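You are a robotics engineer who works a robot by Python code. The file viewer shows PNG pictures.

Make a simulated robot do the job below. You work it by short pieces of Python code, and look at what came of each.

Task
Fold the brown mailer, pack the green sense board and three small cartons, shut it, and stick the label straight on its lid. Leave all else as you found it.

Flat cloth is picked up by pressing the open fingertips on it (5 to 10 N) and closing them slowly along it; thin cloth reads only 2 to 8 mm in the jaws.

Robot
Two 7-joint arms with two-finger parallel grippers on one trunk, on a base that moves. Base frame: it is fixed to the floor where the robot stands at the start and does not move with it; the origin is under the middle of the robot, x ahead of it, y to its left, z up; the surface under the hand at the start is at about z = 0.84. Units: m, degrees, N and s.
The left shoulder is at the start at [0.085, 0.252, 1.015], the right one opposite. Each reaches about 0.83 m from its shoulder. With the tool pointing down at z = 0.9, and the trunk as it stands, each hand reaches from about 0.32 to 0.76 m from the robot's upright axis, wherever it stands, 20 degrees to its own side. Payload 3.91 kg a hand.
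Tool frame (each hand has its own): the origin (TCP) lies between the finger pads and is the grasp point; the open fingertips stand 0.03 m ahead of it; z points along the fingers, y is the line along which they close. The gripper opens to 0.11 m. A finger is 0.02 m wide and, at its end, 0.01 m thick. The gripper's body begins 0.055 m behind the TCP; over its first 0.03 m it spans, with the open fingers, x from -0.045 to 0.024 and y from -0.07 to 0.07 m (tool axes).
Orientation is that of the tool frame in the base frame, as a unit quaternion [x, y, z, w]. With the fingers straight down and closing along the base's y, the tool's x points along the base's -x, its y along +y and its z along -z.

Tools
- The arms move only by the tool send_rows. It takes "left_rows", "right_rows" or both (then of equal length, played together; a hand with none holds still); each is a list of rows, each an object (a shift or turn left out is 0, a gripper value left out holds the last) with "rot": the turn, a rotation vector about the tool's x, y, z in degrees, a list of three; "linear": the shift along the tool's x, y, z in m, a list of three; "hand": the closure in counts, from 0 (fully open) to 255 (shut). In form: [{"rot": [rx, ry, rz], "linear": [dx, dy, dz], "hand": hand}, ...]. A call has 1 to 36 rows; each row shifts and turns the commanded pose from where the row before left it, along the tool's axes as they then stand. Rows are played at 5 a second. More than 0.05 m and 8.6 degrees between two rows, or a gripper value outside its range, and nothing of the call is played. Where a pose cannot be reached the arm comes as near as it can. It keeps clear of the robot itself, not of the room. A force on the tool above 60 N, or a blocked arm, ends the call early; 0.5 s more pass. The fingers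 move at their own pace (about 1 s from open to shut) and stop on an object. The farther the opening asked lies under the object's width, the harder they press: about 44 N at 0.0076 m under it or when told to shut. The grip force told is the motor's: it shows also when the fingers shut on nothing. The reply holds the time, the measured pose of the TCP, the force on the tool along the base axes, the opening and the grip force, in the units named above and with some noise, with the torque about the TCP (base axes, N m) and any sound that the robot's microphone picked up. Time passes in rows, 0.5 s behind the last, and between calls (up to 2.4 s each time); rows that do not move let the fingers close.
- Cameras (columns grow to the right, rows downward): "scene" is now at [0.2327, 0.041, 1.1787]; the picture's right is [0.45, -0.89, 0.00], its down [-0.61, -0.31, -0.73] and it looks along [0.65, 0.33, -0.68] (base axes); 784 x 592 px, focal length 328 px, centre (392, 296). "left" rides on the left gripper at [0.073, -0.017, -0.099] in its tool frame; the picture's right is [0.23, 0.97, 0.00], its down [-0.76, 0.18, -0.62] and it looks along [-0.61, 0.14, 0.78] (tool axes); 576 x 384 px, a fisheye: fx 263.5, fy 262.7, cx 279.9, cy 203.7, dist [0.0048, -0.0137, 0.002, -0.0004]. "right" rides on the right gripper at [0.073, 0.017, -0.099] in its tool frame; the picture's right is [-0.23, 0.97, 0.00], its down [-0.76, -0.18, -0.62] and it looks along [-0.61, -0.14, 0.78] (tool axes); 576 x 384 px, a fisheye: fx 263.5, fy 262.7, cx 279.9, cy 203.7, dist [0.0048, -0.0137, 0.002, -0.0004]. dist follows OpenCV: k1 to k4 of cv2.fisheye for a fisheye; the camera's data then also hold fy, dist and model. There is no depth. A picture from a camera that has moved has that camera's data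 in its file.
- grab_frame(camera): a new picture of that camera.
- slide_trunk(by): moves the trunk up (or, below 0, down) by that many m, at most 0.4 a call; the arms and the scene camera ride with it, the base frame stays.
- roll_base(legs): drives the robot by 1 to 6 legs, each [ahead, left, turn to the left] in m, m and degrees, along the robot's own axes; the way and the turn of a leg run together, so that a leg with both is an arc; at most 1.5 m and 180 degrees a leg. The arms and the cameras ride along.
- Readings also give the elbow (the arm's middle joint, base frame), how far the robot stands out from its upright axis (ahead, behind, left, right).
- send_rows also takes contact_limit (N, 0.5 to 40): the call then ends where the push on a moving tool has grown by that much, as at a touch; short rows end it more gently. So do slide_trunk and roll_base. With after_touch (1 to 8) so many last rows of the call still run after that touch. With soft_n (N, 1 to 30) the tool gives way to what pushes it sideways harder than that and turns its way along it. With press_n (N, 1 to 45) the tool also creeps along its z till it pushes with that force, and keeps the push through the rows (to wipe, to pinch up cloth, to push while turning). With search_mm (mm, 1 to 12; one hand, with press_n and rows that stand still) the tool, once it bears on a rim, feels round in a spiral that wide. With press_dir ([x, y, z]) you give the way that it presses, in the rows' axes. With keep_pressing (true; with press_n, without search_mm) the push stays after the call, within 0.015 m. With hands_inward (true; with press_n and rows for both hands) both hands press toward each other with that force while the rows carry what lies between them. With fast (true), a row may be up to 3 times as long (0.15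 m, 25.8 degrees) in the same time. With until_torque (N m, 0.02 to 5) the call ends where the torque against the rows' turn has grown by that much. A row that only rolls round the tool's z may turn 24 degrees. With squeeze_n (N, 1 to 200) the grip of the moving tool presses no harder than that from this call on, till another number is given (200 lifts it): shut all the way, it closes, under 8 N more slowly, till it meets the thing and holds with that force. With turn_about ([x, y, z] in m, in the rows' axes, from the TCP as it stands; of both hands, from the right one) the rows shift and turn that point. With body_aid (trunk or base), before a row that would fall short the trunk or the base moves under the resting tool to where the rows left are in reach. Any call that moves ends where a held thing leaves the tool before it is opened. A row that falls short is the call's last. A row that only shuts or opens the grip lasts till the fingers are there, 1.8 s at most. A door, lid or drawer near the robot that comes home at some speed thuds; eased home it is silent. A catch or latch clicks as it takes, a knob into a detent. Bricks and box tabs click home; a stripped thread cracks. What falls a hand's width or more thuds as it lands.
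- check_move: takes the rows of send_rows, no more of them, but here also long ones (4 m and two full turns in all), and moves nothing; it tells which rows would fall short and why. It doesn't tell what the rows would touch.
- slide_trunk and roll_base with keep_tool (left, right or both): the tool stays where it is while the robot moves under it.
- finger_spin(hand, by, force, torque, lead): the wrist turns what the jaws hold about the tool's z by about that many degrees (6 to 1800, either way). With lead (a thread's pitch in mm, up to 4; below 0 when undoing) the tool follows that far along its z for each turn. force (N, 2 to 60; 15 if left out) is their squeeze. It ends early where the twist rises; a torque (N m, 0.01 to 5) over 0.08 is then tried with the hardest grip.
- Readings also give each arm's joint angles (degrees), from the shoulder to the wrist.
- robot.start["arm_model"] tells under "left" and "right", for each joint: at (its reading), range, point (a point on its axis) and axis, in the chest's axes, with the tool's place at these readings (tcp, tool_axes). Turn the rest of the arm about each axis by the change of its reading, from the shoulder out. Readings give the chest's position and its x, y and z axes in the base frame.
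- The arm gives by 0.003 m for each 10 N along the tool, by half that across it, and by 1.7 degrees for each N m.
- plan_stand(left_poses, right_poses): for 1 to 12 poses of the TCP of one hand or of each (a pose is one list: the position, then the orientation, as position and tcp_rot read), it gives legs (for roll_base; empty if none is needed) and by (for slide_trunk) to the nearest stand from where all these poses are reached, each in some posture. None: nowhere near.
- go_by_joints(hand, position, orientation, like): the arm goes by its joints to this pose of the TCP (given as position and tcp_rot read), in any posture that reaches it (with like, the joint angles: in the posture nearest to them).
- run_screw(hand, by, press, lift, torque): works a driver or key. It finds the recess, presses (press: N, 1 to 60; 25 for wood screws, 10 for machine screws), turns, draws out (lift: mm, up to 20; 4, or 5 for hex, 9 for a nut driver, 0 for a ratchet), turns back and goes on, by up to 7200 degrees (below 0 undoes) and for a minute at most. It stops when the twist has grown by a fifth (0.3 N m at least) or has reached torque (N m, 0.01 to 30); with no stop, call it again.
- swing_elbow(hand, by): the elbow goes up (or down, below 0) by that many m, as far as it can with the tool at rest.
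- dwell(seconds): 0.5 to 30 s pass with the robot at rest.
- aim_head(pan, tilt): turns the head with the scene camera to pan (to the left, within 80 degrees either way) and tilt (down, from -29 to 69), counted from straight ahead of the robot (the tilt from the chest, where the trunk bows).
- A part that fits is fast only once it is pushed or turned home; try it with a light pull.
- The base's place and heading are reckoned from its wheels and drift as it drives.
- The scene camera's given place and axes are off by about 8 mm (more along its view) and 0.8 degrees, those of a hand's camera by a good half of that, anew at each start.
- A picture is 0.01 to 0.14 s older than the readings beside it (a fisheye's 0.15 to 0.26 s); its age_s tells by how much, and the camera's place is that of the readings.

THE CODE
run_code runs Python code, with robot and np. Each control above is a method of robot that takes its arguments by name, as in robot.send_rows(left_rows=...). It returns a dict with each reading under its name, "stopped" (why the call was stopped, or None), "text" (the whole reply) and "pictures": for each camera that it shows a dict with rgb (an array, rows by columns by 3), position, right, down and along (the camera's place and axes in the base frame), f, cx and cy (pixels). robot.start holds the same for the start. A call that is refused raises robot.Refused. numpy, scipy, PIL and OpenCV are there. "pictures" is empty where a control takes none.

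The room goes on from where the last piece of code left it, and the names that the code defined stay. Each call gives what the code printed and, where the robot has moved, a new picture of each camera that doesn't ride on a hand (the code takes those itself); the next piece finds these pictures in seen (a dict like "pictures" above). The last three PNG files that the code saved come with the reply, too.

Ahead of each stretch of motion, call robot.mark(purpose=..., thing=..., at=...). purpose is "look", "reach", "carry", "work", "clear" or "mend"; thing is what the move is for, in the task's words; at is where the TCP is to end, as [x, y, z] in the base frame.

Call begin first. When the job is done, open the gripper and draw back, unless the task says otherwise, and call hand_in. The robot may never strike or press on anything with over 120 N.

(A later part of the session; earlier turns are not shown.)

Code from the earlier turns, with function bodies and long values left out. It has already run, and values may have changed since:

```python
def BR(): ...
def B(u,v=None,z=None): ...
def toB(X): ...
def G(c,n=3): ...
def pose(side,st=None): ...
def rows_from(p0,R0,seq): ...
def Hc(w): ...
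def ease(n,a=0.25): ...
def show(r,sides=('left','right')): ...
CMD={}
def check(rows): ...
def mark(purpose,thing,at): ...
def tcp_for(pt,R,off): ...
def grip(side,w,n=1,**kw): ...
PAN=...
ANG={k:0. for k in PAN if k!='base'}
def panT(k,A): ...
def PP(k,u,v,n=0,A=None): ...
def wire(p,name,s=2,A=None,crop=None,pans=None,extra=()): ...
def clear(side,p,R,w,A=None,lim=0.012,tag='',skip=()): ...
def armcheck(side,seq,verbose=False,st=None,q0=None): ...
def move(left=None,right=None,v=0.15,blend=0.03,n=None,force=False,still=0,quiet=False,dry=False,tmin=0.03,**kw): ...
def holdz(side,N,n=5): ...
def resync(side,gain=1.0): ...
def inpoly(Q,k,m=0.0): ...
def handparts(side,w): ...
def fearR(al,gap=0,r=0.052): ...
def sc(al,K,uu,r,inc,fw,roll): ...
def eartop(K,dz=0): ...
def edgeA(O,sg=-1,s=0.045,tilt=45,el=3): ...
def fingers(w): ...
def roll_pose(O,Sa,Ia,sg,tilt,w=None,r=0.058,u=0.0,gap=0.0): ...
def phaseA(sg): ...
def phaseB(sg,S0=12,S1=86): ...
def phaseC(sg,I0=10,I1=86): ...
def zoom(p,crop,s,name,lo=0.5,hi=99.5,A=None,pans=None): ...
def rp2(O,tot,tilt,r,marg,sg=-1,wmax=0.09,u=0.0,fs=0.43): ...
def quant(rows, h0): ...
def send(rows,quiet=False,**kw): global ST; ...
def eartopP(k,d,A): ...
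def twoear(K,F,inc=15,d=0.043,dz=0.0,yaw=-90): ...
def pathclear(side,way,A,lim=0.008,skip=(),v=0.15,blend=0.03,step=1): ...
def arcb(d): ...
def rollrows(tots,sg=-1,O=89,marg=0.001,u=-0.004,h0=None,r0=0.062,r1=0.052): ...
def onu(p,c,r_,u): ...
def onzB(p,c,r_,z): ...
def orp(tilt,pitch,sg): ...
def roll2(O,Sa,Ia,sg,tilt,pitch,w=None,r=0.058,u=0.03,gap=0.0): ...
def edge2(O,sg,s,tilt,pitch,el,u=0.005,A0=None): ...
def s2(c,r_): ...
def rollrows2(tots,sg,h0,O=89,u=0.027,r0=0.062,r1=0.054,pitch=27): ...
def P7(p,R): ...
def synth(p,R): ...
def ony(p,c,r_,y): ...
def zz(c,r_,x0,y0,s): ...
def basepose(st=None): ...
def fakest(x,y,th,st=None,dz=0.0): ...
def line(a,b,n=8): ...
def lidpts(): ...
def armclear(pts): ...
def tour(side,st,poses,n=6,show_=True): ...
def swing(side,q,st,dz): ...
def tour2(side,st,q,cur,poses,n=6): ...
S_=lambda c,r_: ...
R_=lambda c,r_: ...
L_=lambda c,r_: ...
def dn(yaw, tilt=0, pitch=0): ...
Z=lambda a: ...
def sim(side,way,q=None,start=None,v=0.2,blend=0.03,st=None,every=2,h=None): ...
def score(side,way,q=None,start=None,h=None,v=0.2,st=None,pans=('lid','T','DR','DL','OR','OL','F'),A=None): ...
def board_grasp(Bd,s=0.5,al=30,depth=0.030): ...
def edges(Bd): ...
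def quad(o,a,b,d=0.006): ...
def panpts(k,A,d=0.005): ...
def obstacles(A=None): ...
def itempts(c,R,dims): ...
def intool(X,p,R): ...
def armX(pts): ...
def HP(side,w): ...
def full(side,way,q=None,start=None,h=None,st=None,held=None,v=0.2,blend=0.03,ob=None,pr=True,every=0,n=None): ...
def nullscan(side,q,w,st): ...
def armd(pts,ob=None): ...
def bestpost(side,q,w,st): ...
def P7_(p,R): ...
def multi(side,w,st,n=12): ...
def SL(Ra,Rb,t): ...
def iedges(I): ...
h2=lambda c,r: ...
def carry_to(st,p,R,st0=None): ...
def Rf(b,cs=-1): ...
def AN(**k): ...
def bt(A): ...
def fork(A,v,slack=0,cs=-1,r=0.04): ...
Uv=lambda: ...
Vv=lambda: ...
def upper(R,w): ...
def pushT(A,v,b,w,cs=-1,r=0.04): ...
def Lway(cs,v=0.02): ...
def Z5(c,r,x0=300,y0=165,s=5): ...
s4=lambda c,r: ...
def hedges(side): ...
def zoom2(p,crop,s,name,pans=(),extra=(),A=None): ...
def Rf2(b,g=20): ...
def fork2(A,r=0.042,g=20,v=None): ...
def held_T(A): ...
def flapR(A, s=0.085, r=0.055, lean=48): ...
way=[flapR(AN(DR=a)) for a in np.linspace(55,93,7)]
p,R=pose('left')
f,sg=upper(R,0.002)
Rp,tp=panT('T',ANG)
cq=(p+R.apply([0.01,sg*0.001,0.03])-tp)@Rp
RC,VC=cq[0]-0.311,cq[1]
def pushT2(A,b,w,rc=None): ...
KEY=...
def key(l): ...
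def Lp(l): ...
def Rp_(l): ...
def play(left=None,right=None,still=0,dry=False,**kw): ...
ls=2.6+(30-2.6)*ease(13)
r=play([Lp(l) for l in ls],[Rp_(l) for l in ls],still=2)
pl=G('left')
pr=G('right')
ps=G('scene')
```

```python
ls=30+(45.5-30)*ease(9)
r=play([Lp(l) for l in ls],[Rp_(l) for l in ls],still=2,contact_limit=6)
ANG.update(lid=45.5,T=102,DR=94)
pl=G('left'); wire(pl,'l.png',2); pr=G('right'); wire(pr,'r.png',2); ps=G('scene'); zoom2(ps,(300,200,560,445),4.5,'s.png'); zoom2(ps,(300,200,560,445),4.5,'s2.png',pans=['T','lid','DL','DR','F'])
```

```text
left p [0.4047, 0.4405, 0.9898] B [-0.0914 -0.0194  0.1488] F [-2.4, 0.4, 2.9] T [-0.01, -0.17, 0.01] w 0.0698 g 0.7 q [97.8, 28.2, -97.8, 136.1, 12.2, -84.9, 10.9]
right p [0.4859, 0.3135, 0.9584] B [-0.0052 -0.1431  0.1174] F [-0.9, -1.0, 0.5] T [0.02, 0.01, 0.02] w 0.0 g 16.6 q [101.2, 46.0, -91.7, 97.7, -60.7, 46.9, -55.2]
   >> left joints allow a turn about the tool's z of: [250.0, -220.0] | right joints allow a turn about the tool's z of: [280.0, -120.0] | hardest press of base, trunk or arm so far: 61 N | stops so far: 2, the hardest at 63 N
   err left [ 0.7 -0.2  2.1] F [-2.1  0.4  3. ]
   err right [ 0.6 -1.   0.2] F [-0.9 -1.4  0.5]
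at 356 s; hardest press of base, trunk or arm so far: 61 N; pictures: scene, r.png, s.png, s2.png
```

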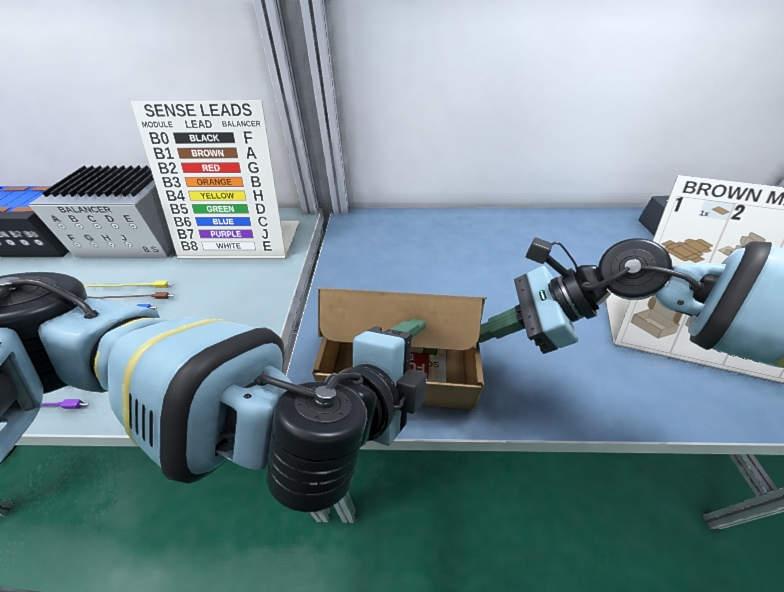

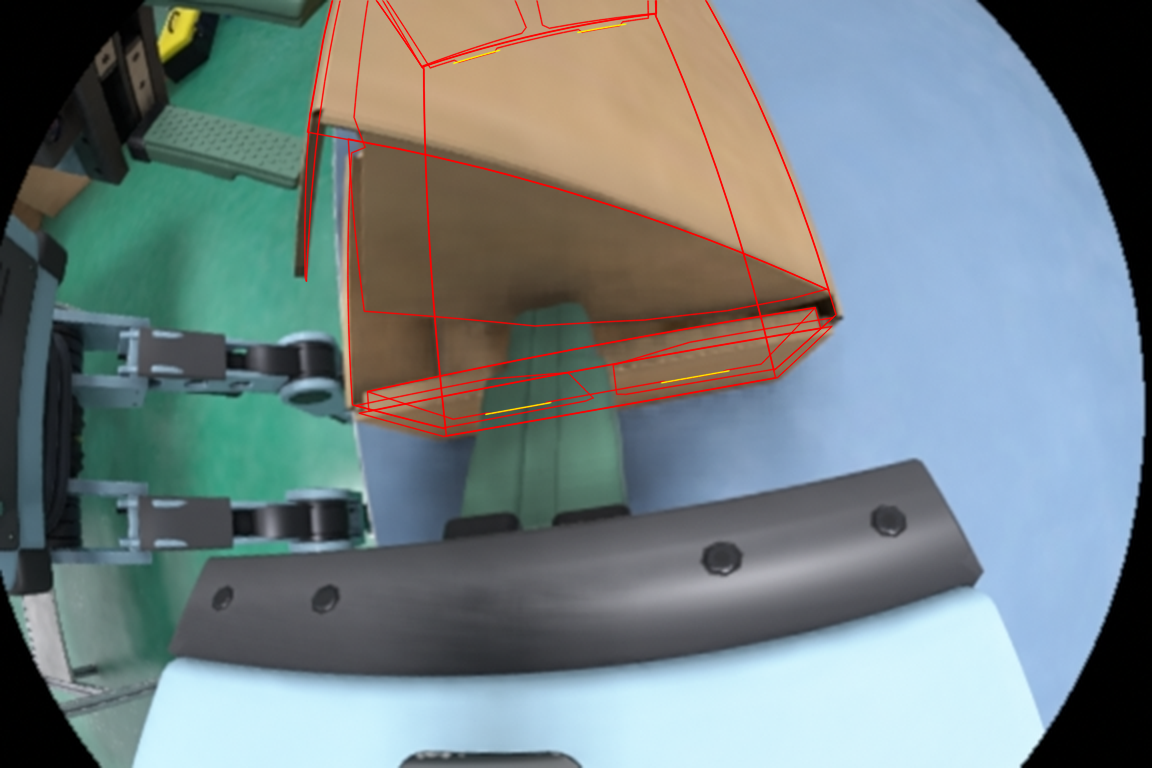

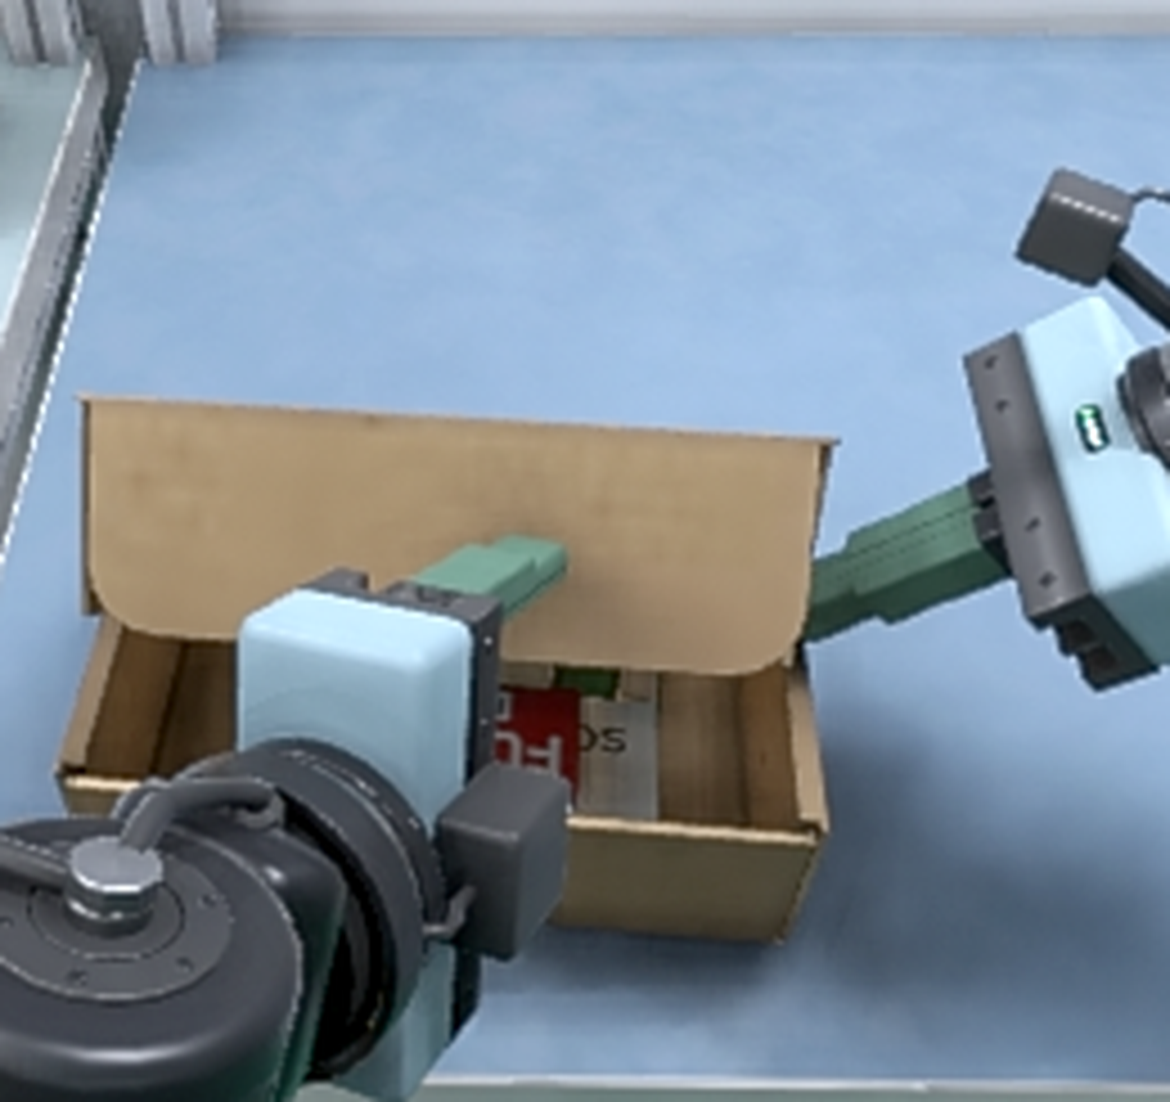

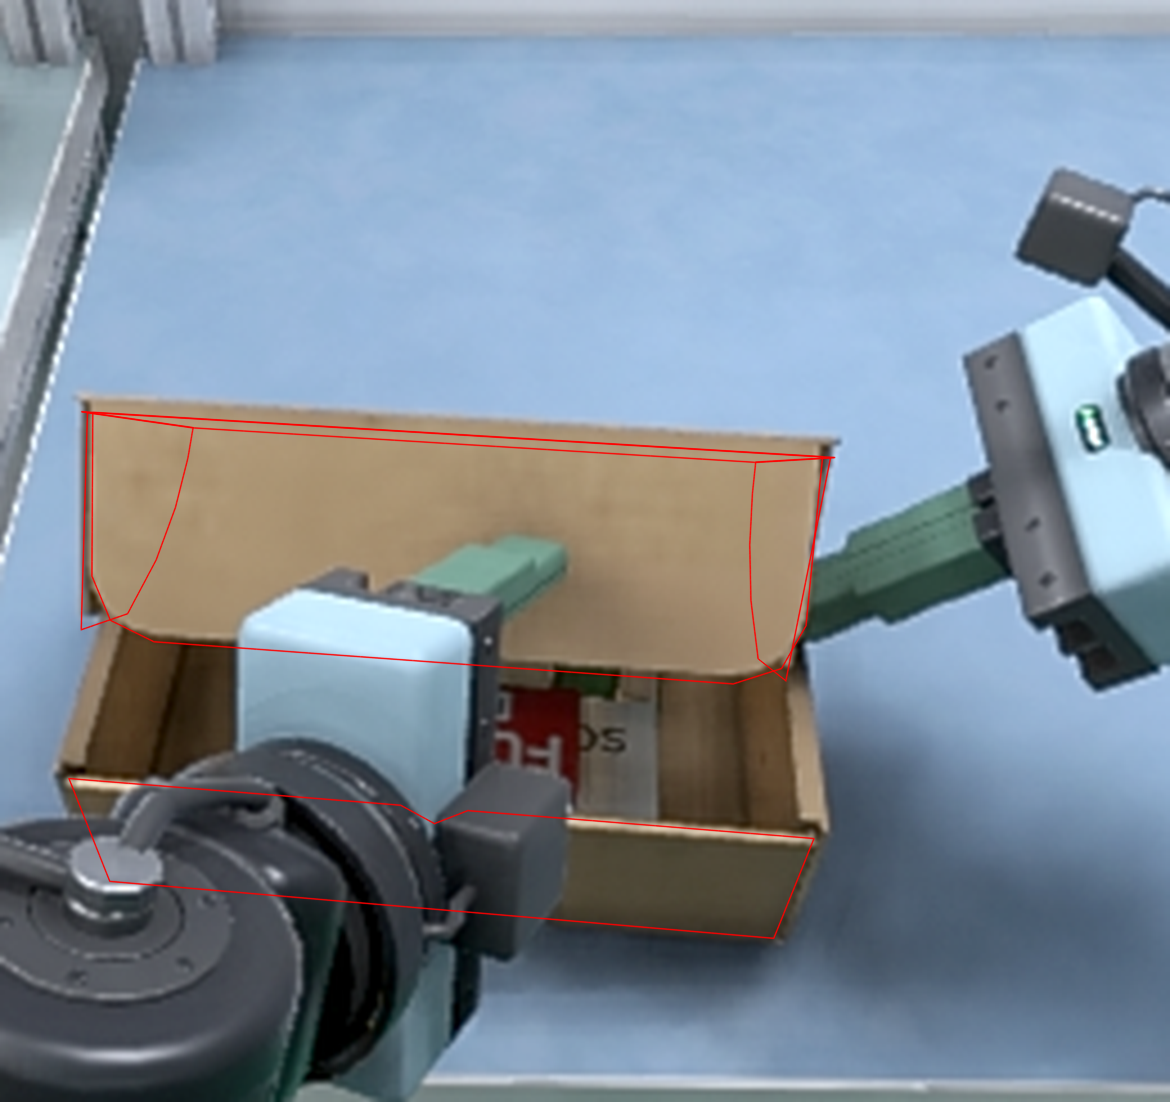

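```python
ANG.update(lid=44,T=101,DR=89)
Rh=BR()*dn(-90,-33); ph=tcp_for(B(-0.012,-0.1195,0.0805+0.0075*np.tan(np.radians(33))),Rh,[0.01,0,0.03])
clear('right',ph,Rh,0,ANG,lim=0.03); clear('right',ph,Rh,0,AN(lid=70),lim=0.03); clear('right',ph,Rh,0,AN(lid=92.5,T=90),lim=0.03)
p,R=CMD['right']; mark('reach','right wall of the mailer',ph)
r=move(right=[(p+Vv()*-0.009+[0,0,0.001],SL(R,Rh,0.3)),(ph+[0,0,0.006],Rh)],v=0.07,blend=0.006,quiet=True)
r=move(right=[(ph+[0,0,-0.006],Rh)],v=0.02,contact_limit=5)
pr=G('right'); wire(pr,'r.png',2); ps=G('scene'); zoom2(ps,(300,200,560,445),4.5,'s.png',pans=['T','lid','DL','DR','F','SR'])
```

```text
 right f+/FR 13, f+/KR 19, f+/DR 5, f+/OR 2, f+/SR 2, f+/IR 6, f-/FR 9, f-/KR 26, f-/DR 5, f-/OR 2, f-/SR 2, f-/IR 6
 right f+/lid 21, f+/FR 13, f+/KR 19, f+/DR 5, f+/OR 2, f+/SR 2, f+/IR 6, f-/lid 23, f-/FR 9, f-/KR 26, f-/DR 5, f-/OR 2, f-/SR 2, f-/IR 6
 right f+/lid 8, f+/FR 13, f+/KR 19, f+/DR 8, f+/OR 2, f+/SR 2, f+/IR 6, f-/lid 8, f-/FR 9, f-/KR 26, f-/DR 8, f-/OR 2, f-/SR 2, f-/IR 6
STOPPED: stopped in row 4 (right hand): the force on the tool changed by as much as was asked; the commanded pose now lies on the row's line, as far along as the tool got
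right p [0.4799, 0.3117, 0.9457] B [-0.0111 -0.1451  0.1047] F [-0.6, -0.5, -0.4] T [-0.03, -0.02, -0.02] w 0.0 g 16.1 q [110.2, 41.9, -100.4, 99.6, -71.8, 51.8, -40.8]
   >> right joints allow a turn about the tool's z of: [250.0, -130.0] | hardest press of base, trunk or arm so far: 61 N | stops so far: 2, the hardest at 63 N | stopped in row 4 (right hand): the force on the tool changed by as much as was asked; the commanded pose now lies on the row's line, as far along as the tool got
   err right [ 0.9 -0.9  5.6] mm [0.1 0.2 0.2] elbow [0.2828, -0.0223, 1.1674]
at 359 s; hardest press of base, trunk or arm so far: 61 N; pictures: scene, r.png, s.png
```

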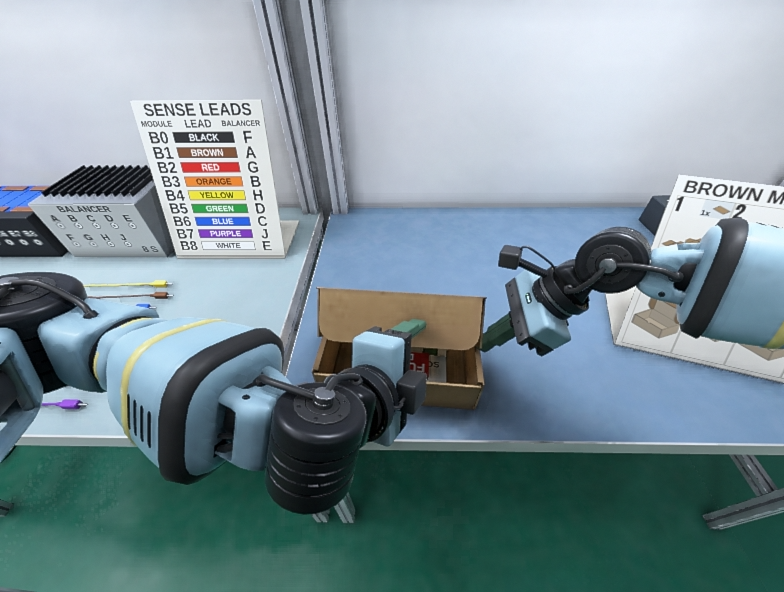

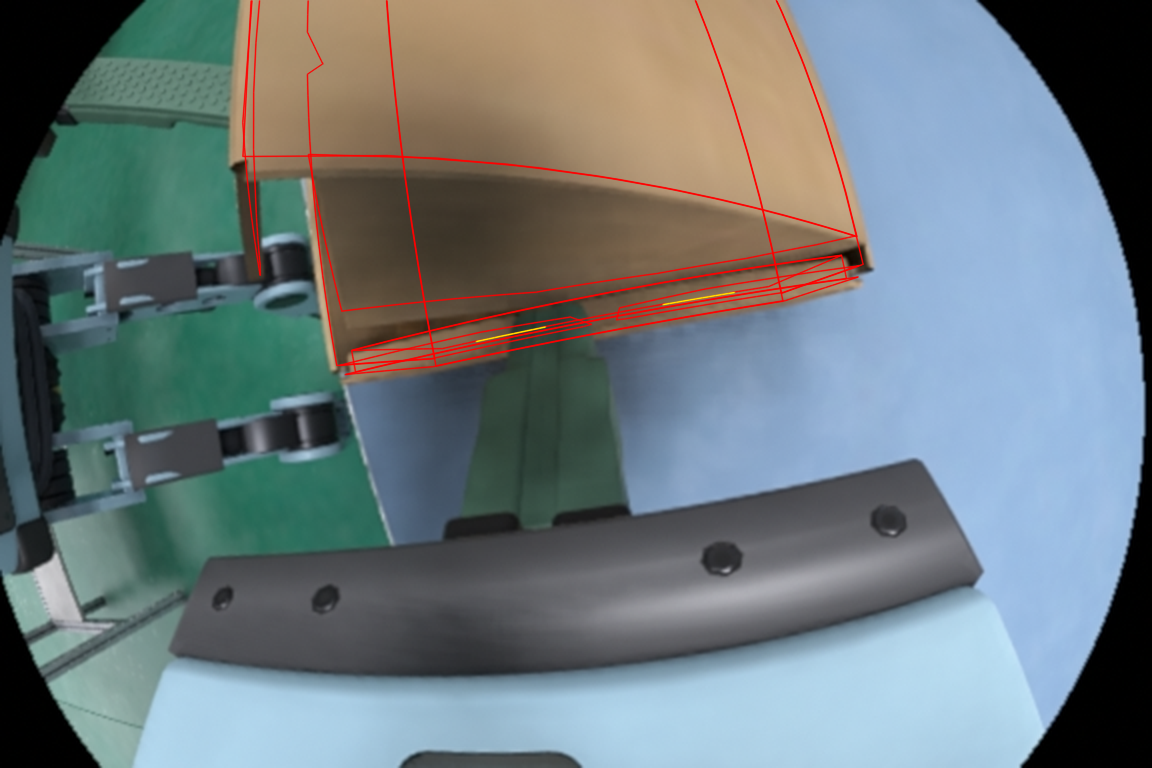

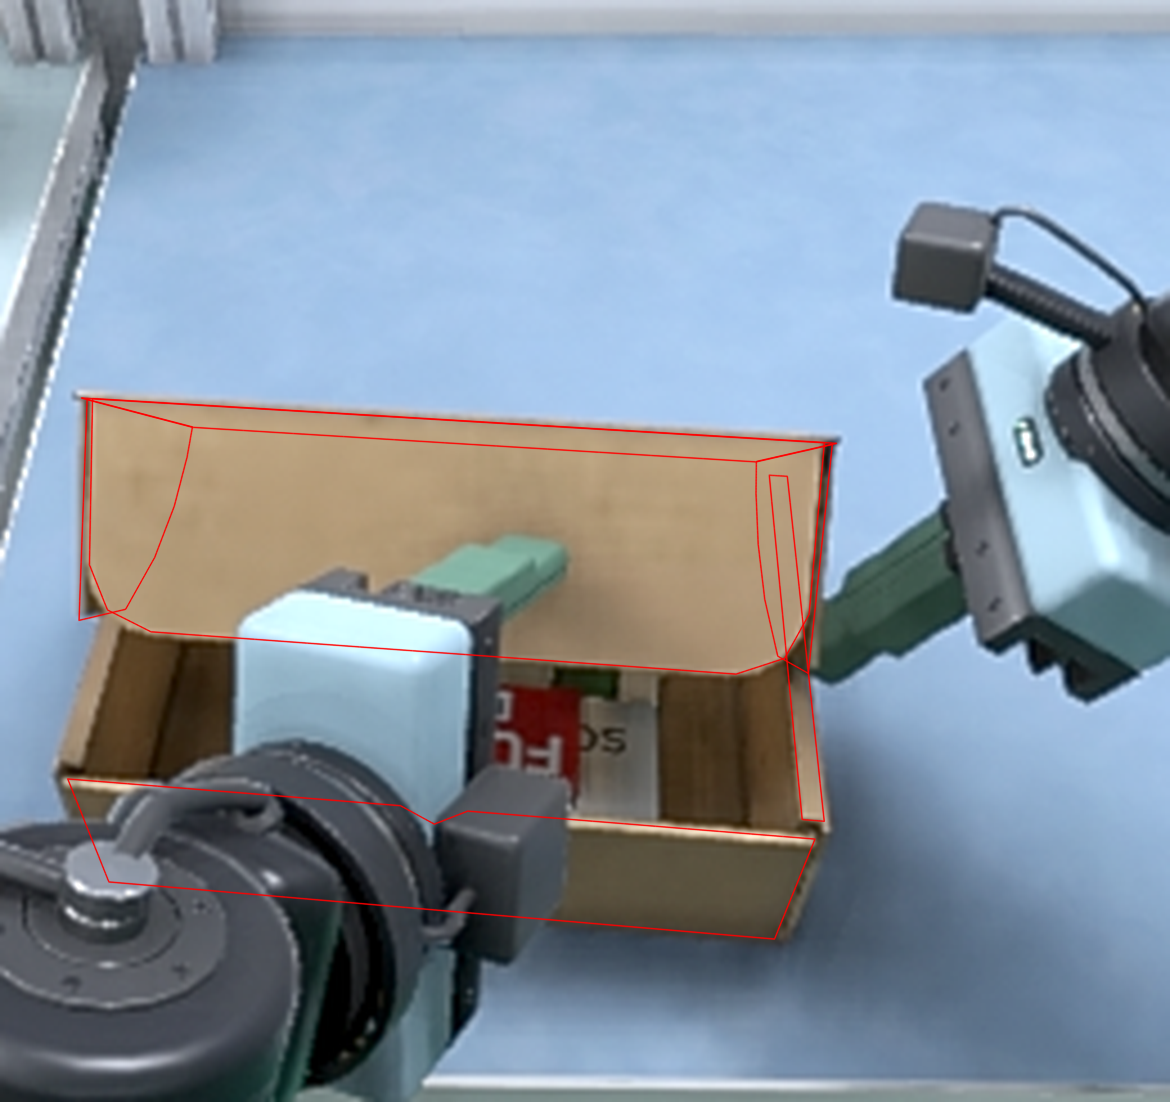

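```python
mark('work','lid of the mailer',Lp(72)[0])
holdz('right',8,4)
p,R=pose('left'); Rp,tp=panT('T',ANG); cq=(p+R.apply([0.01,sg*0.035,0.03])-tp)@Rp; print('corner on tuck',cq.round(4),'r',cq[0]-0.311); RC=cq[0]-0.311
KEY=np.array([(44,101,56.3,0.07),(55,104,50,0.07),(64.5,105,45,0.07),(72,102,42,0.07)])
print(toB(Lp(44)[0]).round(4),toB(p).round(4))
ls=44+(62-44)*ease(8)
r=play([Lp(l) for l in ls],still=2)
ANG.update(lid=62,T=key(62)[0])
pl=G('left'); wire(pl,'l.png',2,pans=['T','lid','F']); pr=G('right'); wire(pr,'r.png',2,pans=['T','lid','F']); ps=G('scene'); zoom2(ps,(300,200,560,445),4.5,'s.png',pans=['T','lid','DL','DR','F','SR'])
```

```text
right p [0.4799, 0.3118, 0.9455] B [-0.0111 -0.145   0.1045] F [-1.3, -2.0, 9.3] T [0.12, 0.06, 0.01] w 0.0 g 16.4 q [110.1, 42.0, -100.4, 99.6, -72.2, 51.6, -40.8]
   >> right joints allow a turn about the tool's z of: [250.0, -130.0] | hardest press of base, trunk or arm so far: 61 N | stops so far: 2, the hardest at 63 N
corner on tuck [ 0.3537 -0.0198 -0.0017] r 0.04266618590679305
[-0.0914 -0.0193  0.1497] [-0.0918 -0.0187  0.1497]
left p [0.3805, 0.4417, 0.9576] B [-0.1156 -0.0192  0.1166] F [-3.4, 0.8, 2.7] T [-0.03, -0.17, 0.02] w 0.0696 g 0.0 q [94.8, 27.9, -96.6, 136.2, 19.3, -84.7, 11.9]
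   >> left joints allow a turn about the tool's z of: [200.0, -230.0] | hardest press of base, trunk or arm so far: 61 N | stops so far: 2, the hardest at 63 N
   err left [-2.2  0.1  2. ] F [-3.4  0.6  3.1]
at 362 s; hardest press of base, trunk or arm so far: 61 N; pictures: scene, l.png, r.png, s.png
```

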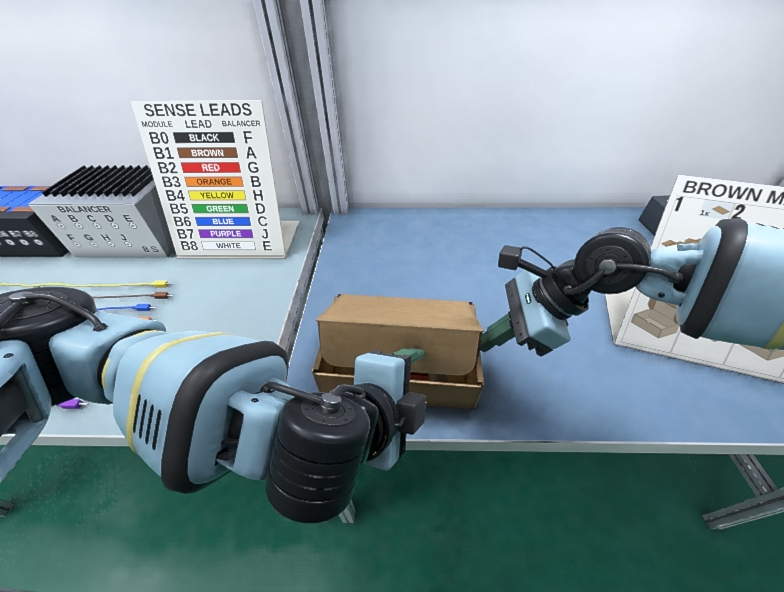

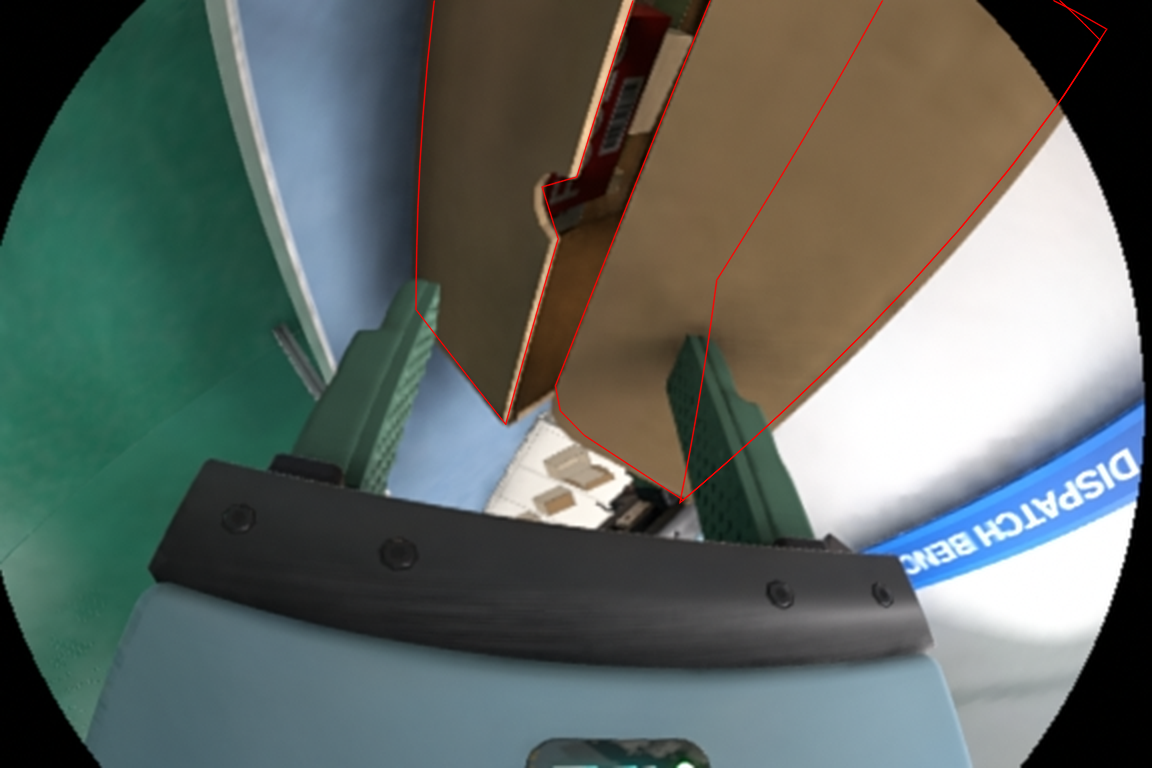

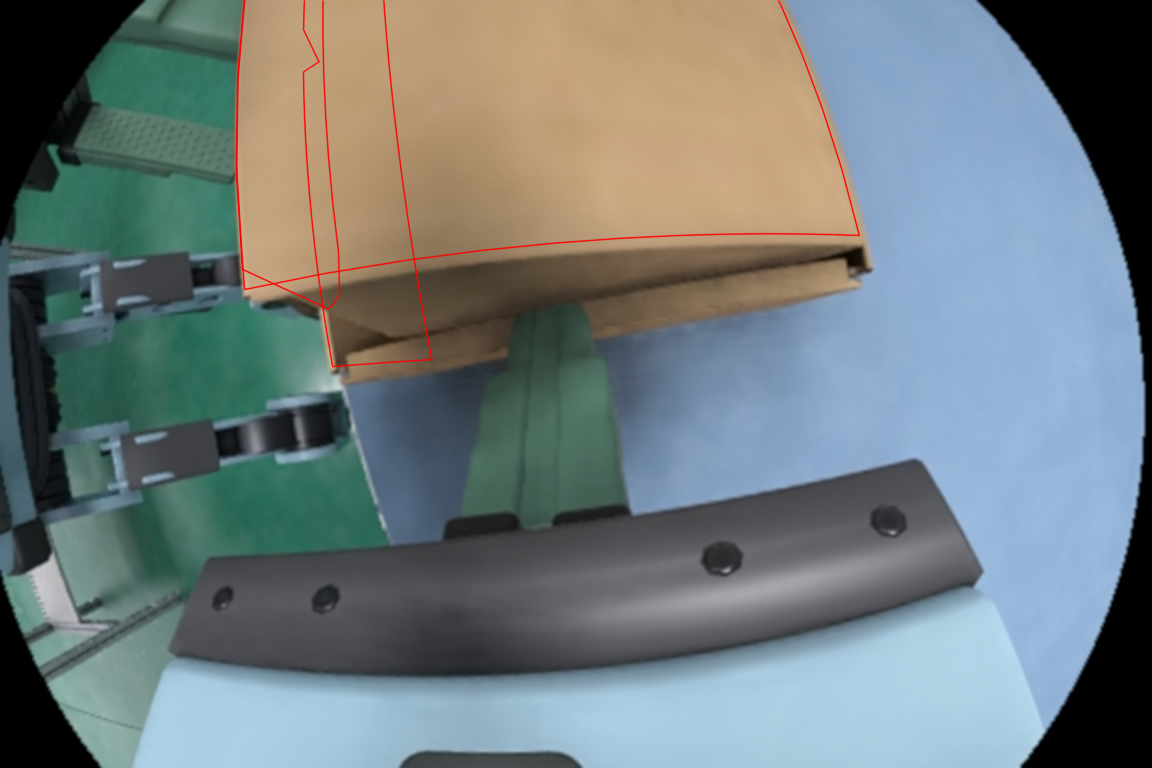

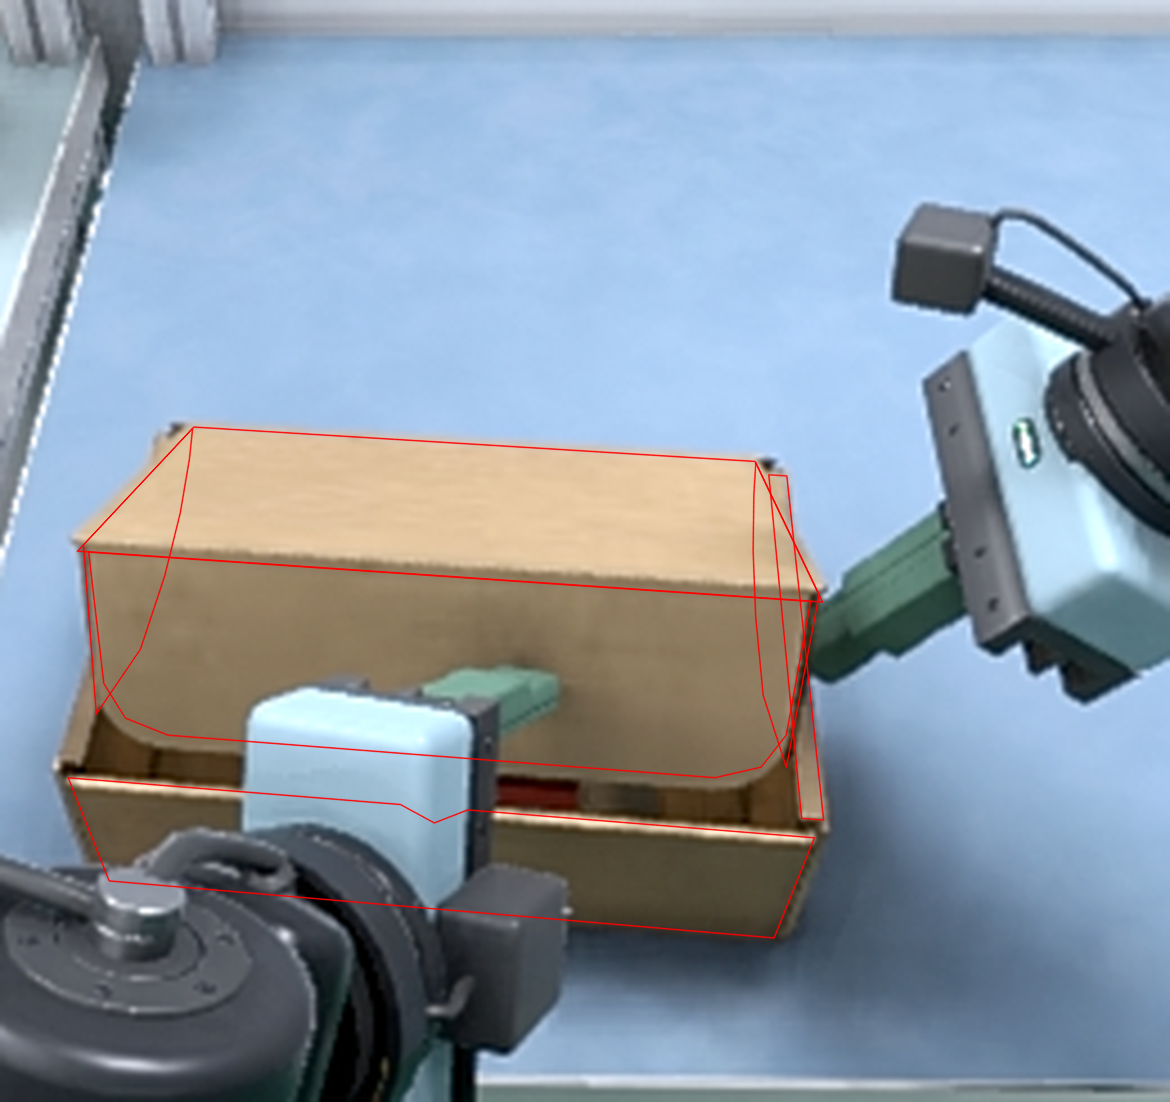

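```python
KEY=np.array([(62,104.7,46.3,0.07),(65,105.5,45,0.07),(74,102,42,0.07)])
clear('left',*Lp(74)[:2],0.07,AN(lid=74,T=102),lim=0.03)
ls=62+(74-62)*ease(7)
r=play([Lp(l) for l in ls],still=2,contact_limit=6)
ANG.update(lid=73,T=99)
pl=G('left'); wire(pl,'l.png',2,pans=['T','lid','F']); pr=G('right'); wire(pr,'r.png',2,pans=['T','lid','F']); ps=G('scene'); zoom2(ps,(300,200,560,445),4.5,'s.png',pans=['lid','F','SR'])
```

```text
left f+/F 11, f+/lid 22, f+/T 1
left p [0.3718, 0.4419, 0.9308] B [-0.1243 -0.0194  0.0898] F [-4.1, -2.1, 2.2] T [0.0, -0.11, -0.13] w 0.0694 g 0.1 q [92.8, 28.8, -98.2, 135.0, 20.5, -81.1, 12.4]
   >> left joints allow a turn about the tool's z of: [250.0, -230.0] | hardest press of base, trunk or arm so far: 61 N | stops so far: 2, the hardest at 63 N
   err left [-2.1 -0.1  2.8] F [-4.2 -2.8  1.9]
at 364 s; hardest press of base, trunk or arm so far: 61 N; pictures: scene, l.png, r.png, s.png
```

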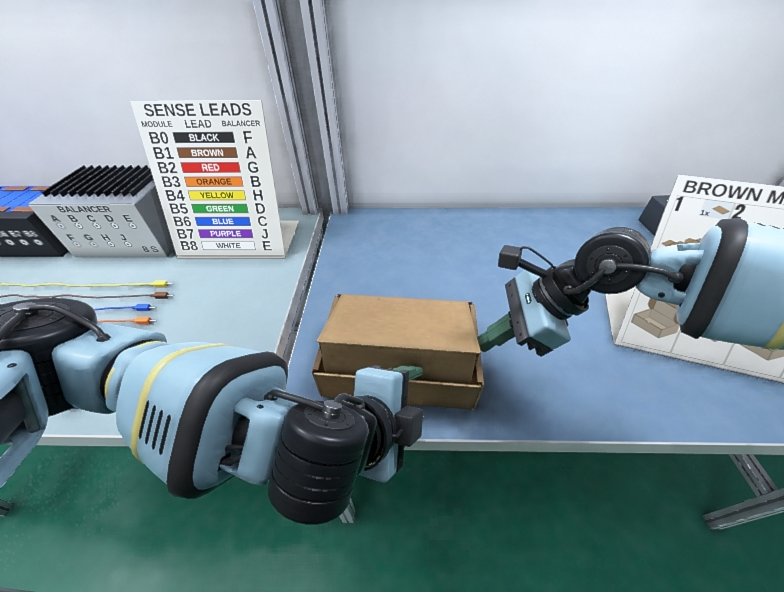

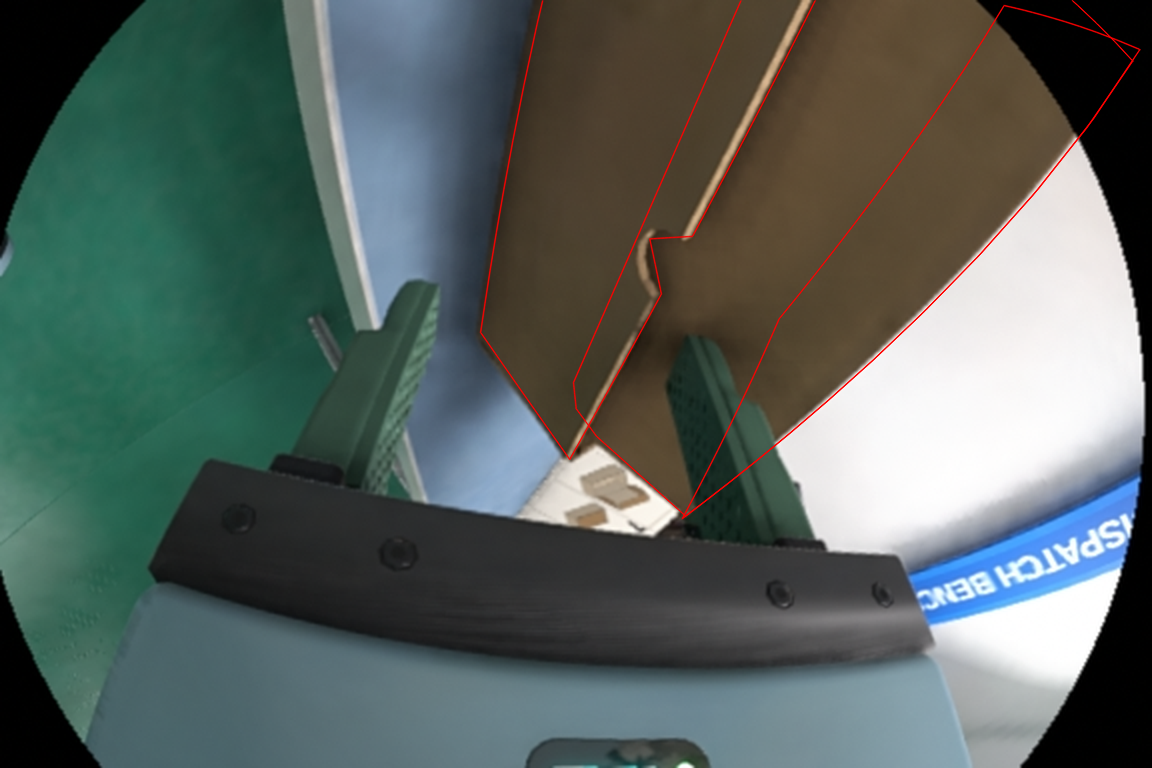

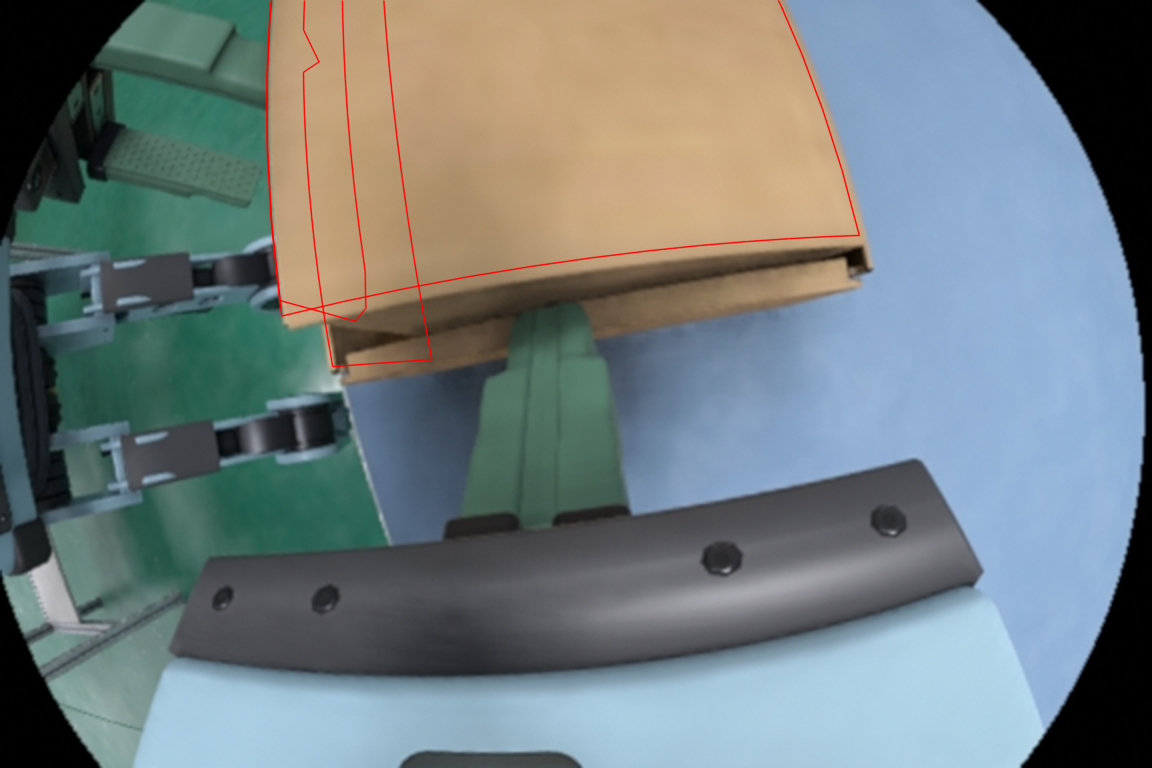

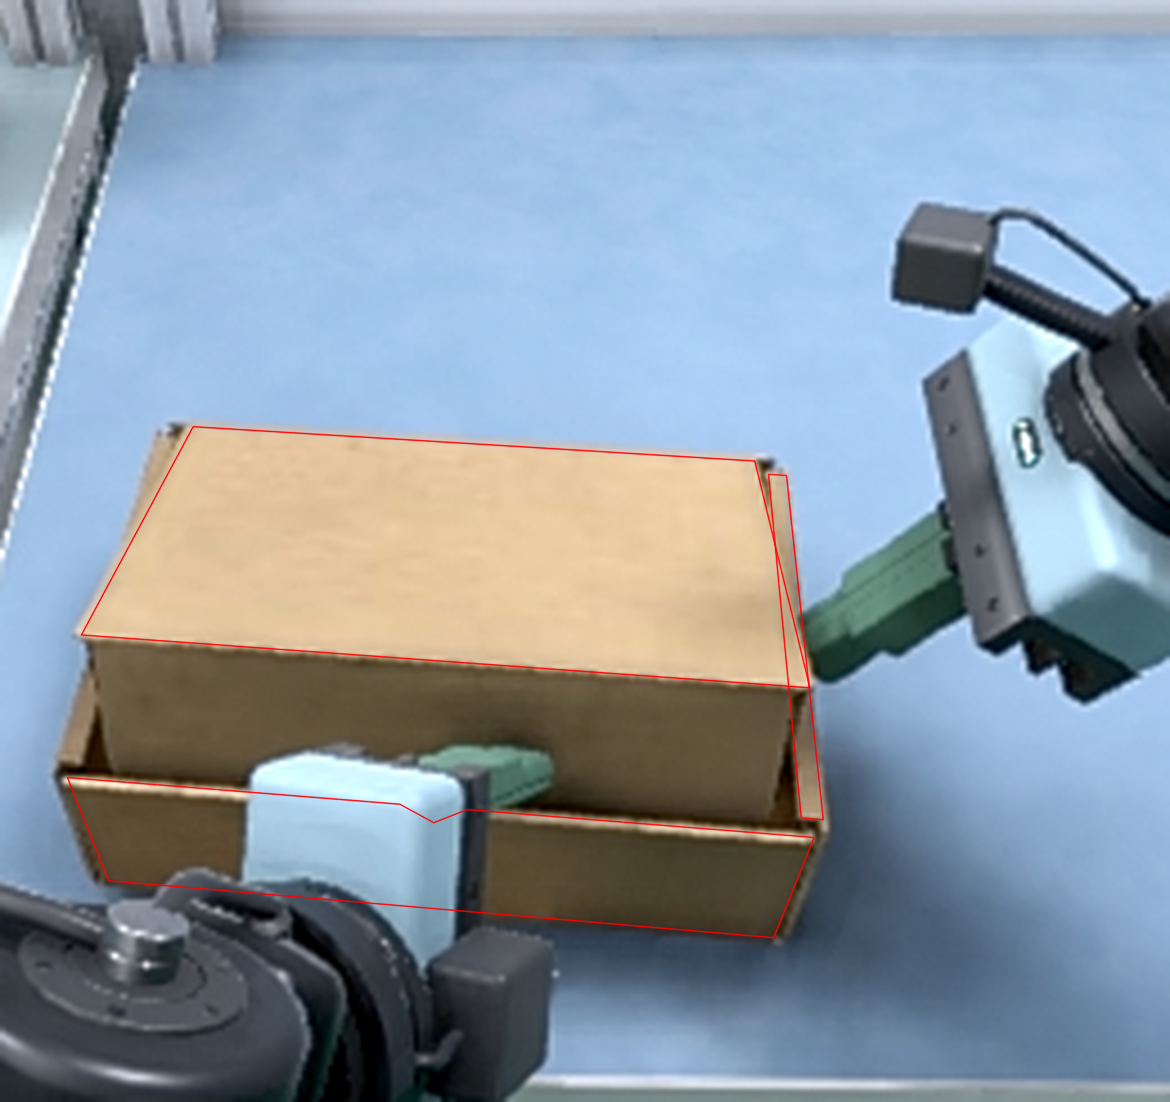

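```python
def lidR(l,s=0.128,v=-0.078,gap=0.0,lean=30):
    A=AN(lid=l); R=BR()*dn(-90,-lean); Rp,tp=panT('lid',A); n=-Rp[:,2]; f=np.concatenate(fingers(0.0)); f=f[f[:,2]>0.015]
    c=np.array([-0.01,-0.01,0.03]); c[1]*=np.sign(R.apply([0,1,0])@Uv())
    p=tcp_for(Rp@np.array([0.158+s,v,0])+tp,R,c); d=((p+R.apply(f)-tp)@n).min()
    return p+n*(0.001+gap-d),R,255
a=lidR(73); print(toB(a[0]))
p,R=pose('right'); CMD['right']=(p-[0,0,0.0025],R)
way=[(p+[0,0,0.012]-Vv()*0.004,R),(B(-0.028,-0.147,0.165),a[1]),(lidR(73,gap=0.018)[0],a[1]),(lidR(73,gap=0.003)[0],a[1])]
OB=obstacles(); full('right',way,blend=0.012,v=0.12,every=1); move(right=way,v=0.12,blend=0.012,dry=True)
```

```text
[-0.0279 -0.0843  0.1546]
    0 [0.48  0.309 0.954] [ 111.   43. -100.  100.  -72.   52.  -41.] elb [ 0.28 -0.03  1.17] {'hand-lid': 9, 'hand-tray': 9}
    1 [0.475 0.309 0.972] [ 113.   43. -100.  102.  -71.   54.  -38.] elb [ 0.28 -0.03  1.18] {'hand-lid': 10, 'hand-tray': 25}
    2 [0.468 0.31  0.992] [ 116.   43. -100.  104.  -71.   56.  -36.] elb [ 0.28 -0.03  1.19] {'hand-lid': 14}
    3 [0.464 0.318 1.007] [118.  42. -99. 105. -71.  58. -33.] elb [ 0.28 -0.03  1.2 ] {'hand-lid': 19}
    4 [0.467 0.339 1.009] [118.  39. -99. 104. -72.  57. -31.] elb [ 0.29 -0.01  1.21] {'hand-lid': 14}
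    5 [0.47  0.36  1.011] [118.  36. -99. 102. -72.  57. -29.] elb [0.3  0.   1.21] {'hand-lid': 17}
    6 [0.469 0.373 1.006] [118.  34. -99. 102. -73.  56. -27.] elb [0.31 0.01 1.21] {'hand-lid': 12}
    7 [0.467 0.373 0.998] [ 118.   34. -100.  102.  -74.   55.  -27.] elb [0.31 0.01 1.2 ] {'hand-lid': 4}
right 8 rows {'hand-lid': (4, 7), 'hand-tray': (9, 0)} jm 39 err 0.000 q [ 118.   34. -100.  102.  -74.   55.  -27.] elb [0.31 0.01 1.2 ]
  arm right table 0.210 board 0.196 q [ 118.   34. -100.  102.  -74.   55.  -27.] elbow [0.31  0.013 1.203] maxerr 0.0000
  hand-board 0.194
8 rows; every row is in reach
at 364 s; hardest press of base, trunk or arm so far: 61 N; pictures: scene
```

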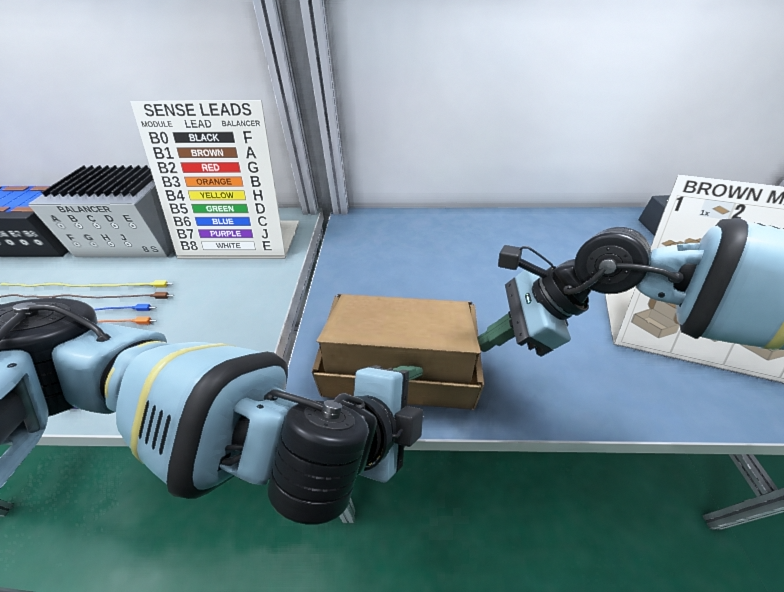

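```python
mark('reach','lid of the mailer',lidR(73)[0])
r=move(right=way[:-1]+[(lidR(73,gap=0.0005)[0],a[1])],v=0.11,blend=0.012)
pw_=np.array([0.355,0.70,1.09]); Rw_=Rf2(22,15)
p,R=CMD['left']; wayL=[(p+Uv()*-0.02+[0,0,0.008],R),(np.array([0.35,0.52,1.01]),SL(R,Rw_,0.5),Hc(0.035)),(pw_,Rw_,255)]
full('left',wayL,blend=0.03)
mark('clear','tuck flap of the mailer',pw_)
r=move(left=wayL,v=0.16,blend=0.03)
show(r,['right'])
pr=G('right'); wire(pr,'r.png',2,pans=['T','lid','F']); ps=G('scene'); zoom2(ps,(300,200,560,445),4.5,'s.png',pans=['lid','F','SR'])
```

```text
right p [0.4664, 0.3725, 0.9932] B [-0.027  -0.0849  0.1522] F [0.2, 0.1, 1.5] T [0.02, 0.03, -0.02] w 0.0 g 15.5 q [116.9, 33.7, -100.1, 102.0, -74.5, 54.9, -26.8]
   >> right joints allow a turn about the tool's z of: [240.0, -140.0] | hardest press of base, trunk or arm so far: 61 N | stops so far: 2, the hardest at 63 N
   err right [ 0.7 -0.6 -2.8] mm [-0.4  0.1 -0.1] elbow [0.3093, 0.0182, 1.2025]
left 11 rows {'hand-lid': (12, 0), 'hand-tray': (14, 0)} jm 0 err 0.026 q [ 170.   78. -133.  142.   96.  -67.  -31.] elb [0.12 1.01 1.25]
CHECK: left hand would fall short: row 4, 5, 6, 7, 8, 9, 10, 11, 12, 13 (row 4: joint 4 at its end (1 is at the shoulder); short by 0.007 m and 1.0 degrees; another posture of the arm reaches the last pose; with body_aid the robot looks for a place from which the rows are in reach) []
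Traceback (most recent call last):
  File "code205", line 7, in <module>
    r=move(left=wayL,v=0.16,blend=0.03)
  File "code41", line 22, in move
    if not force: raise RuntimeError('not sent')
                  ^^^^^^^^^^^^^^^^^^^^^^^^^^^^^^
RuntimeError: not sent
at 367 s; hardest press of base, trunk or arm so far: 61 N; pictures: scene
```

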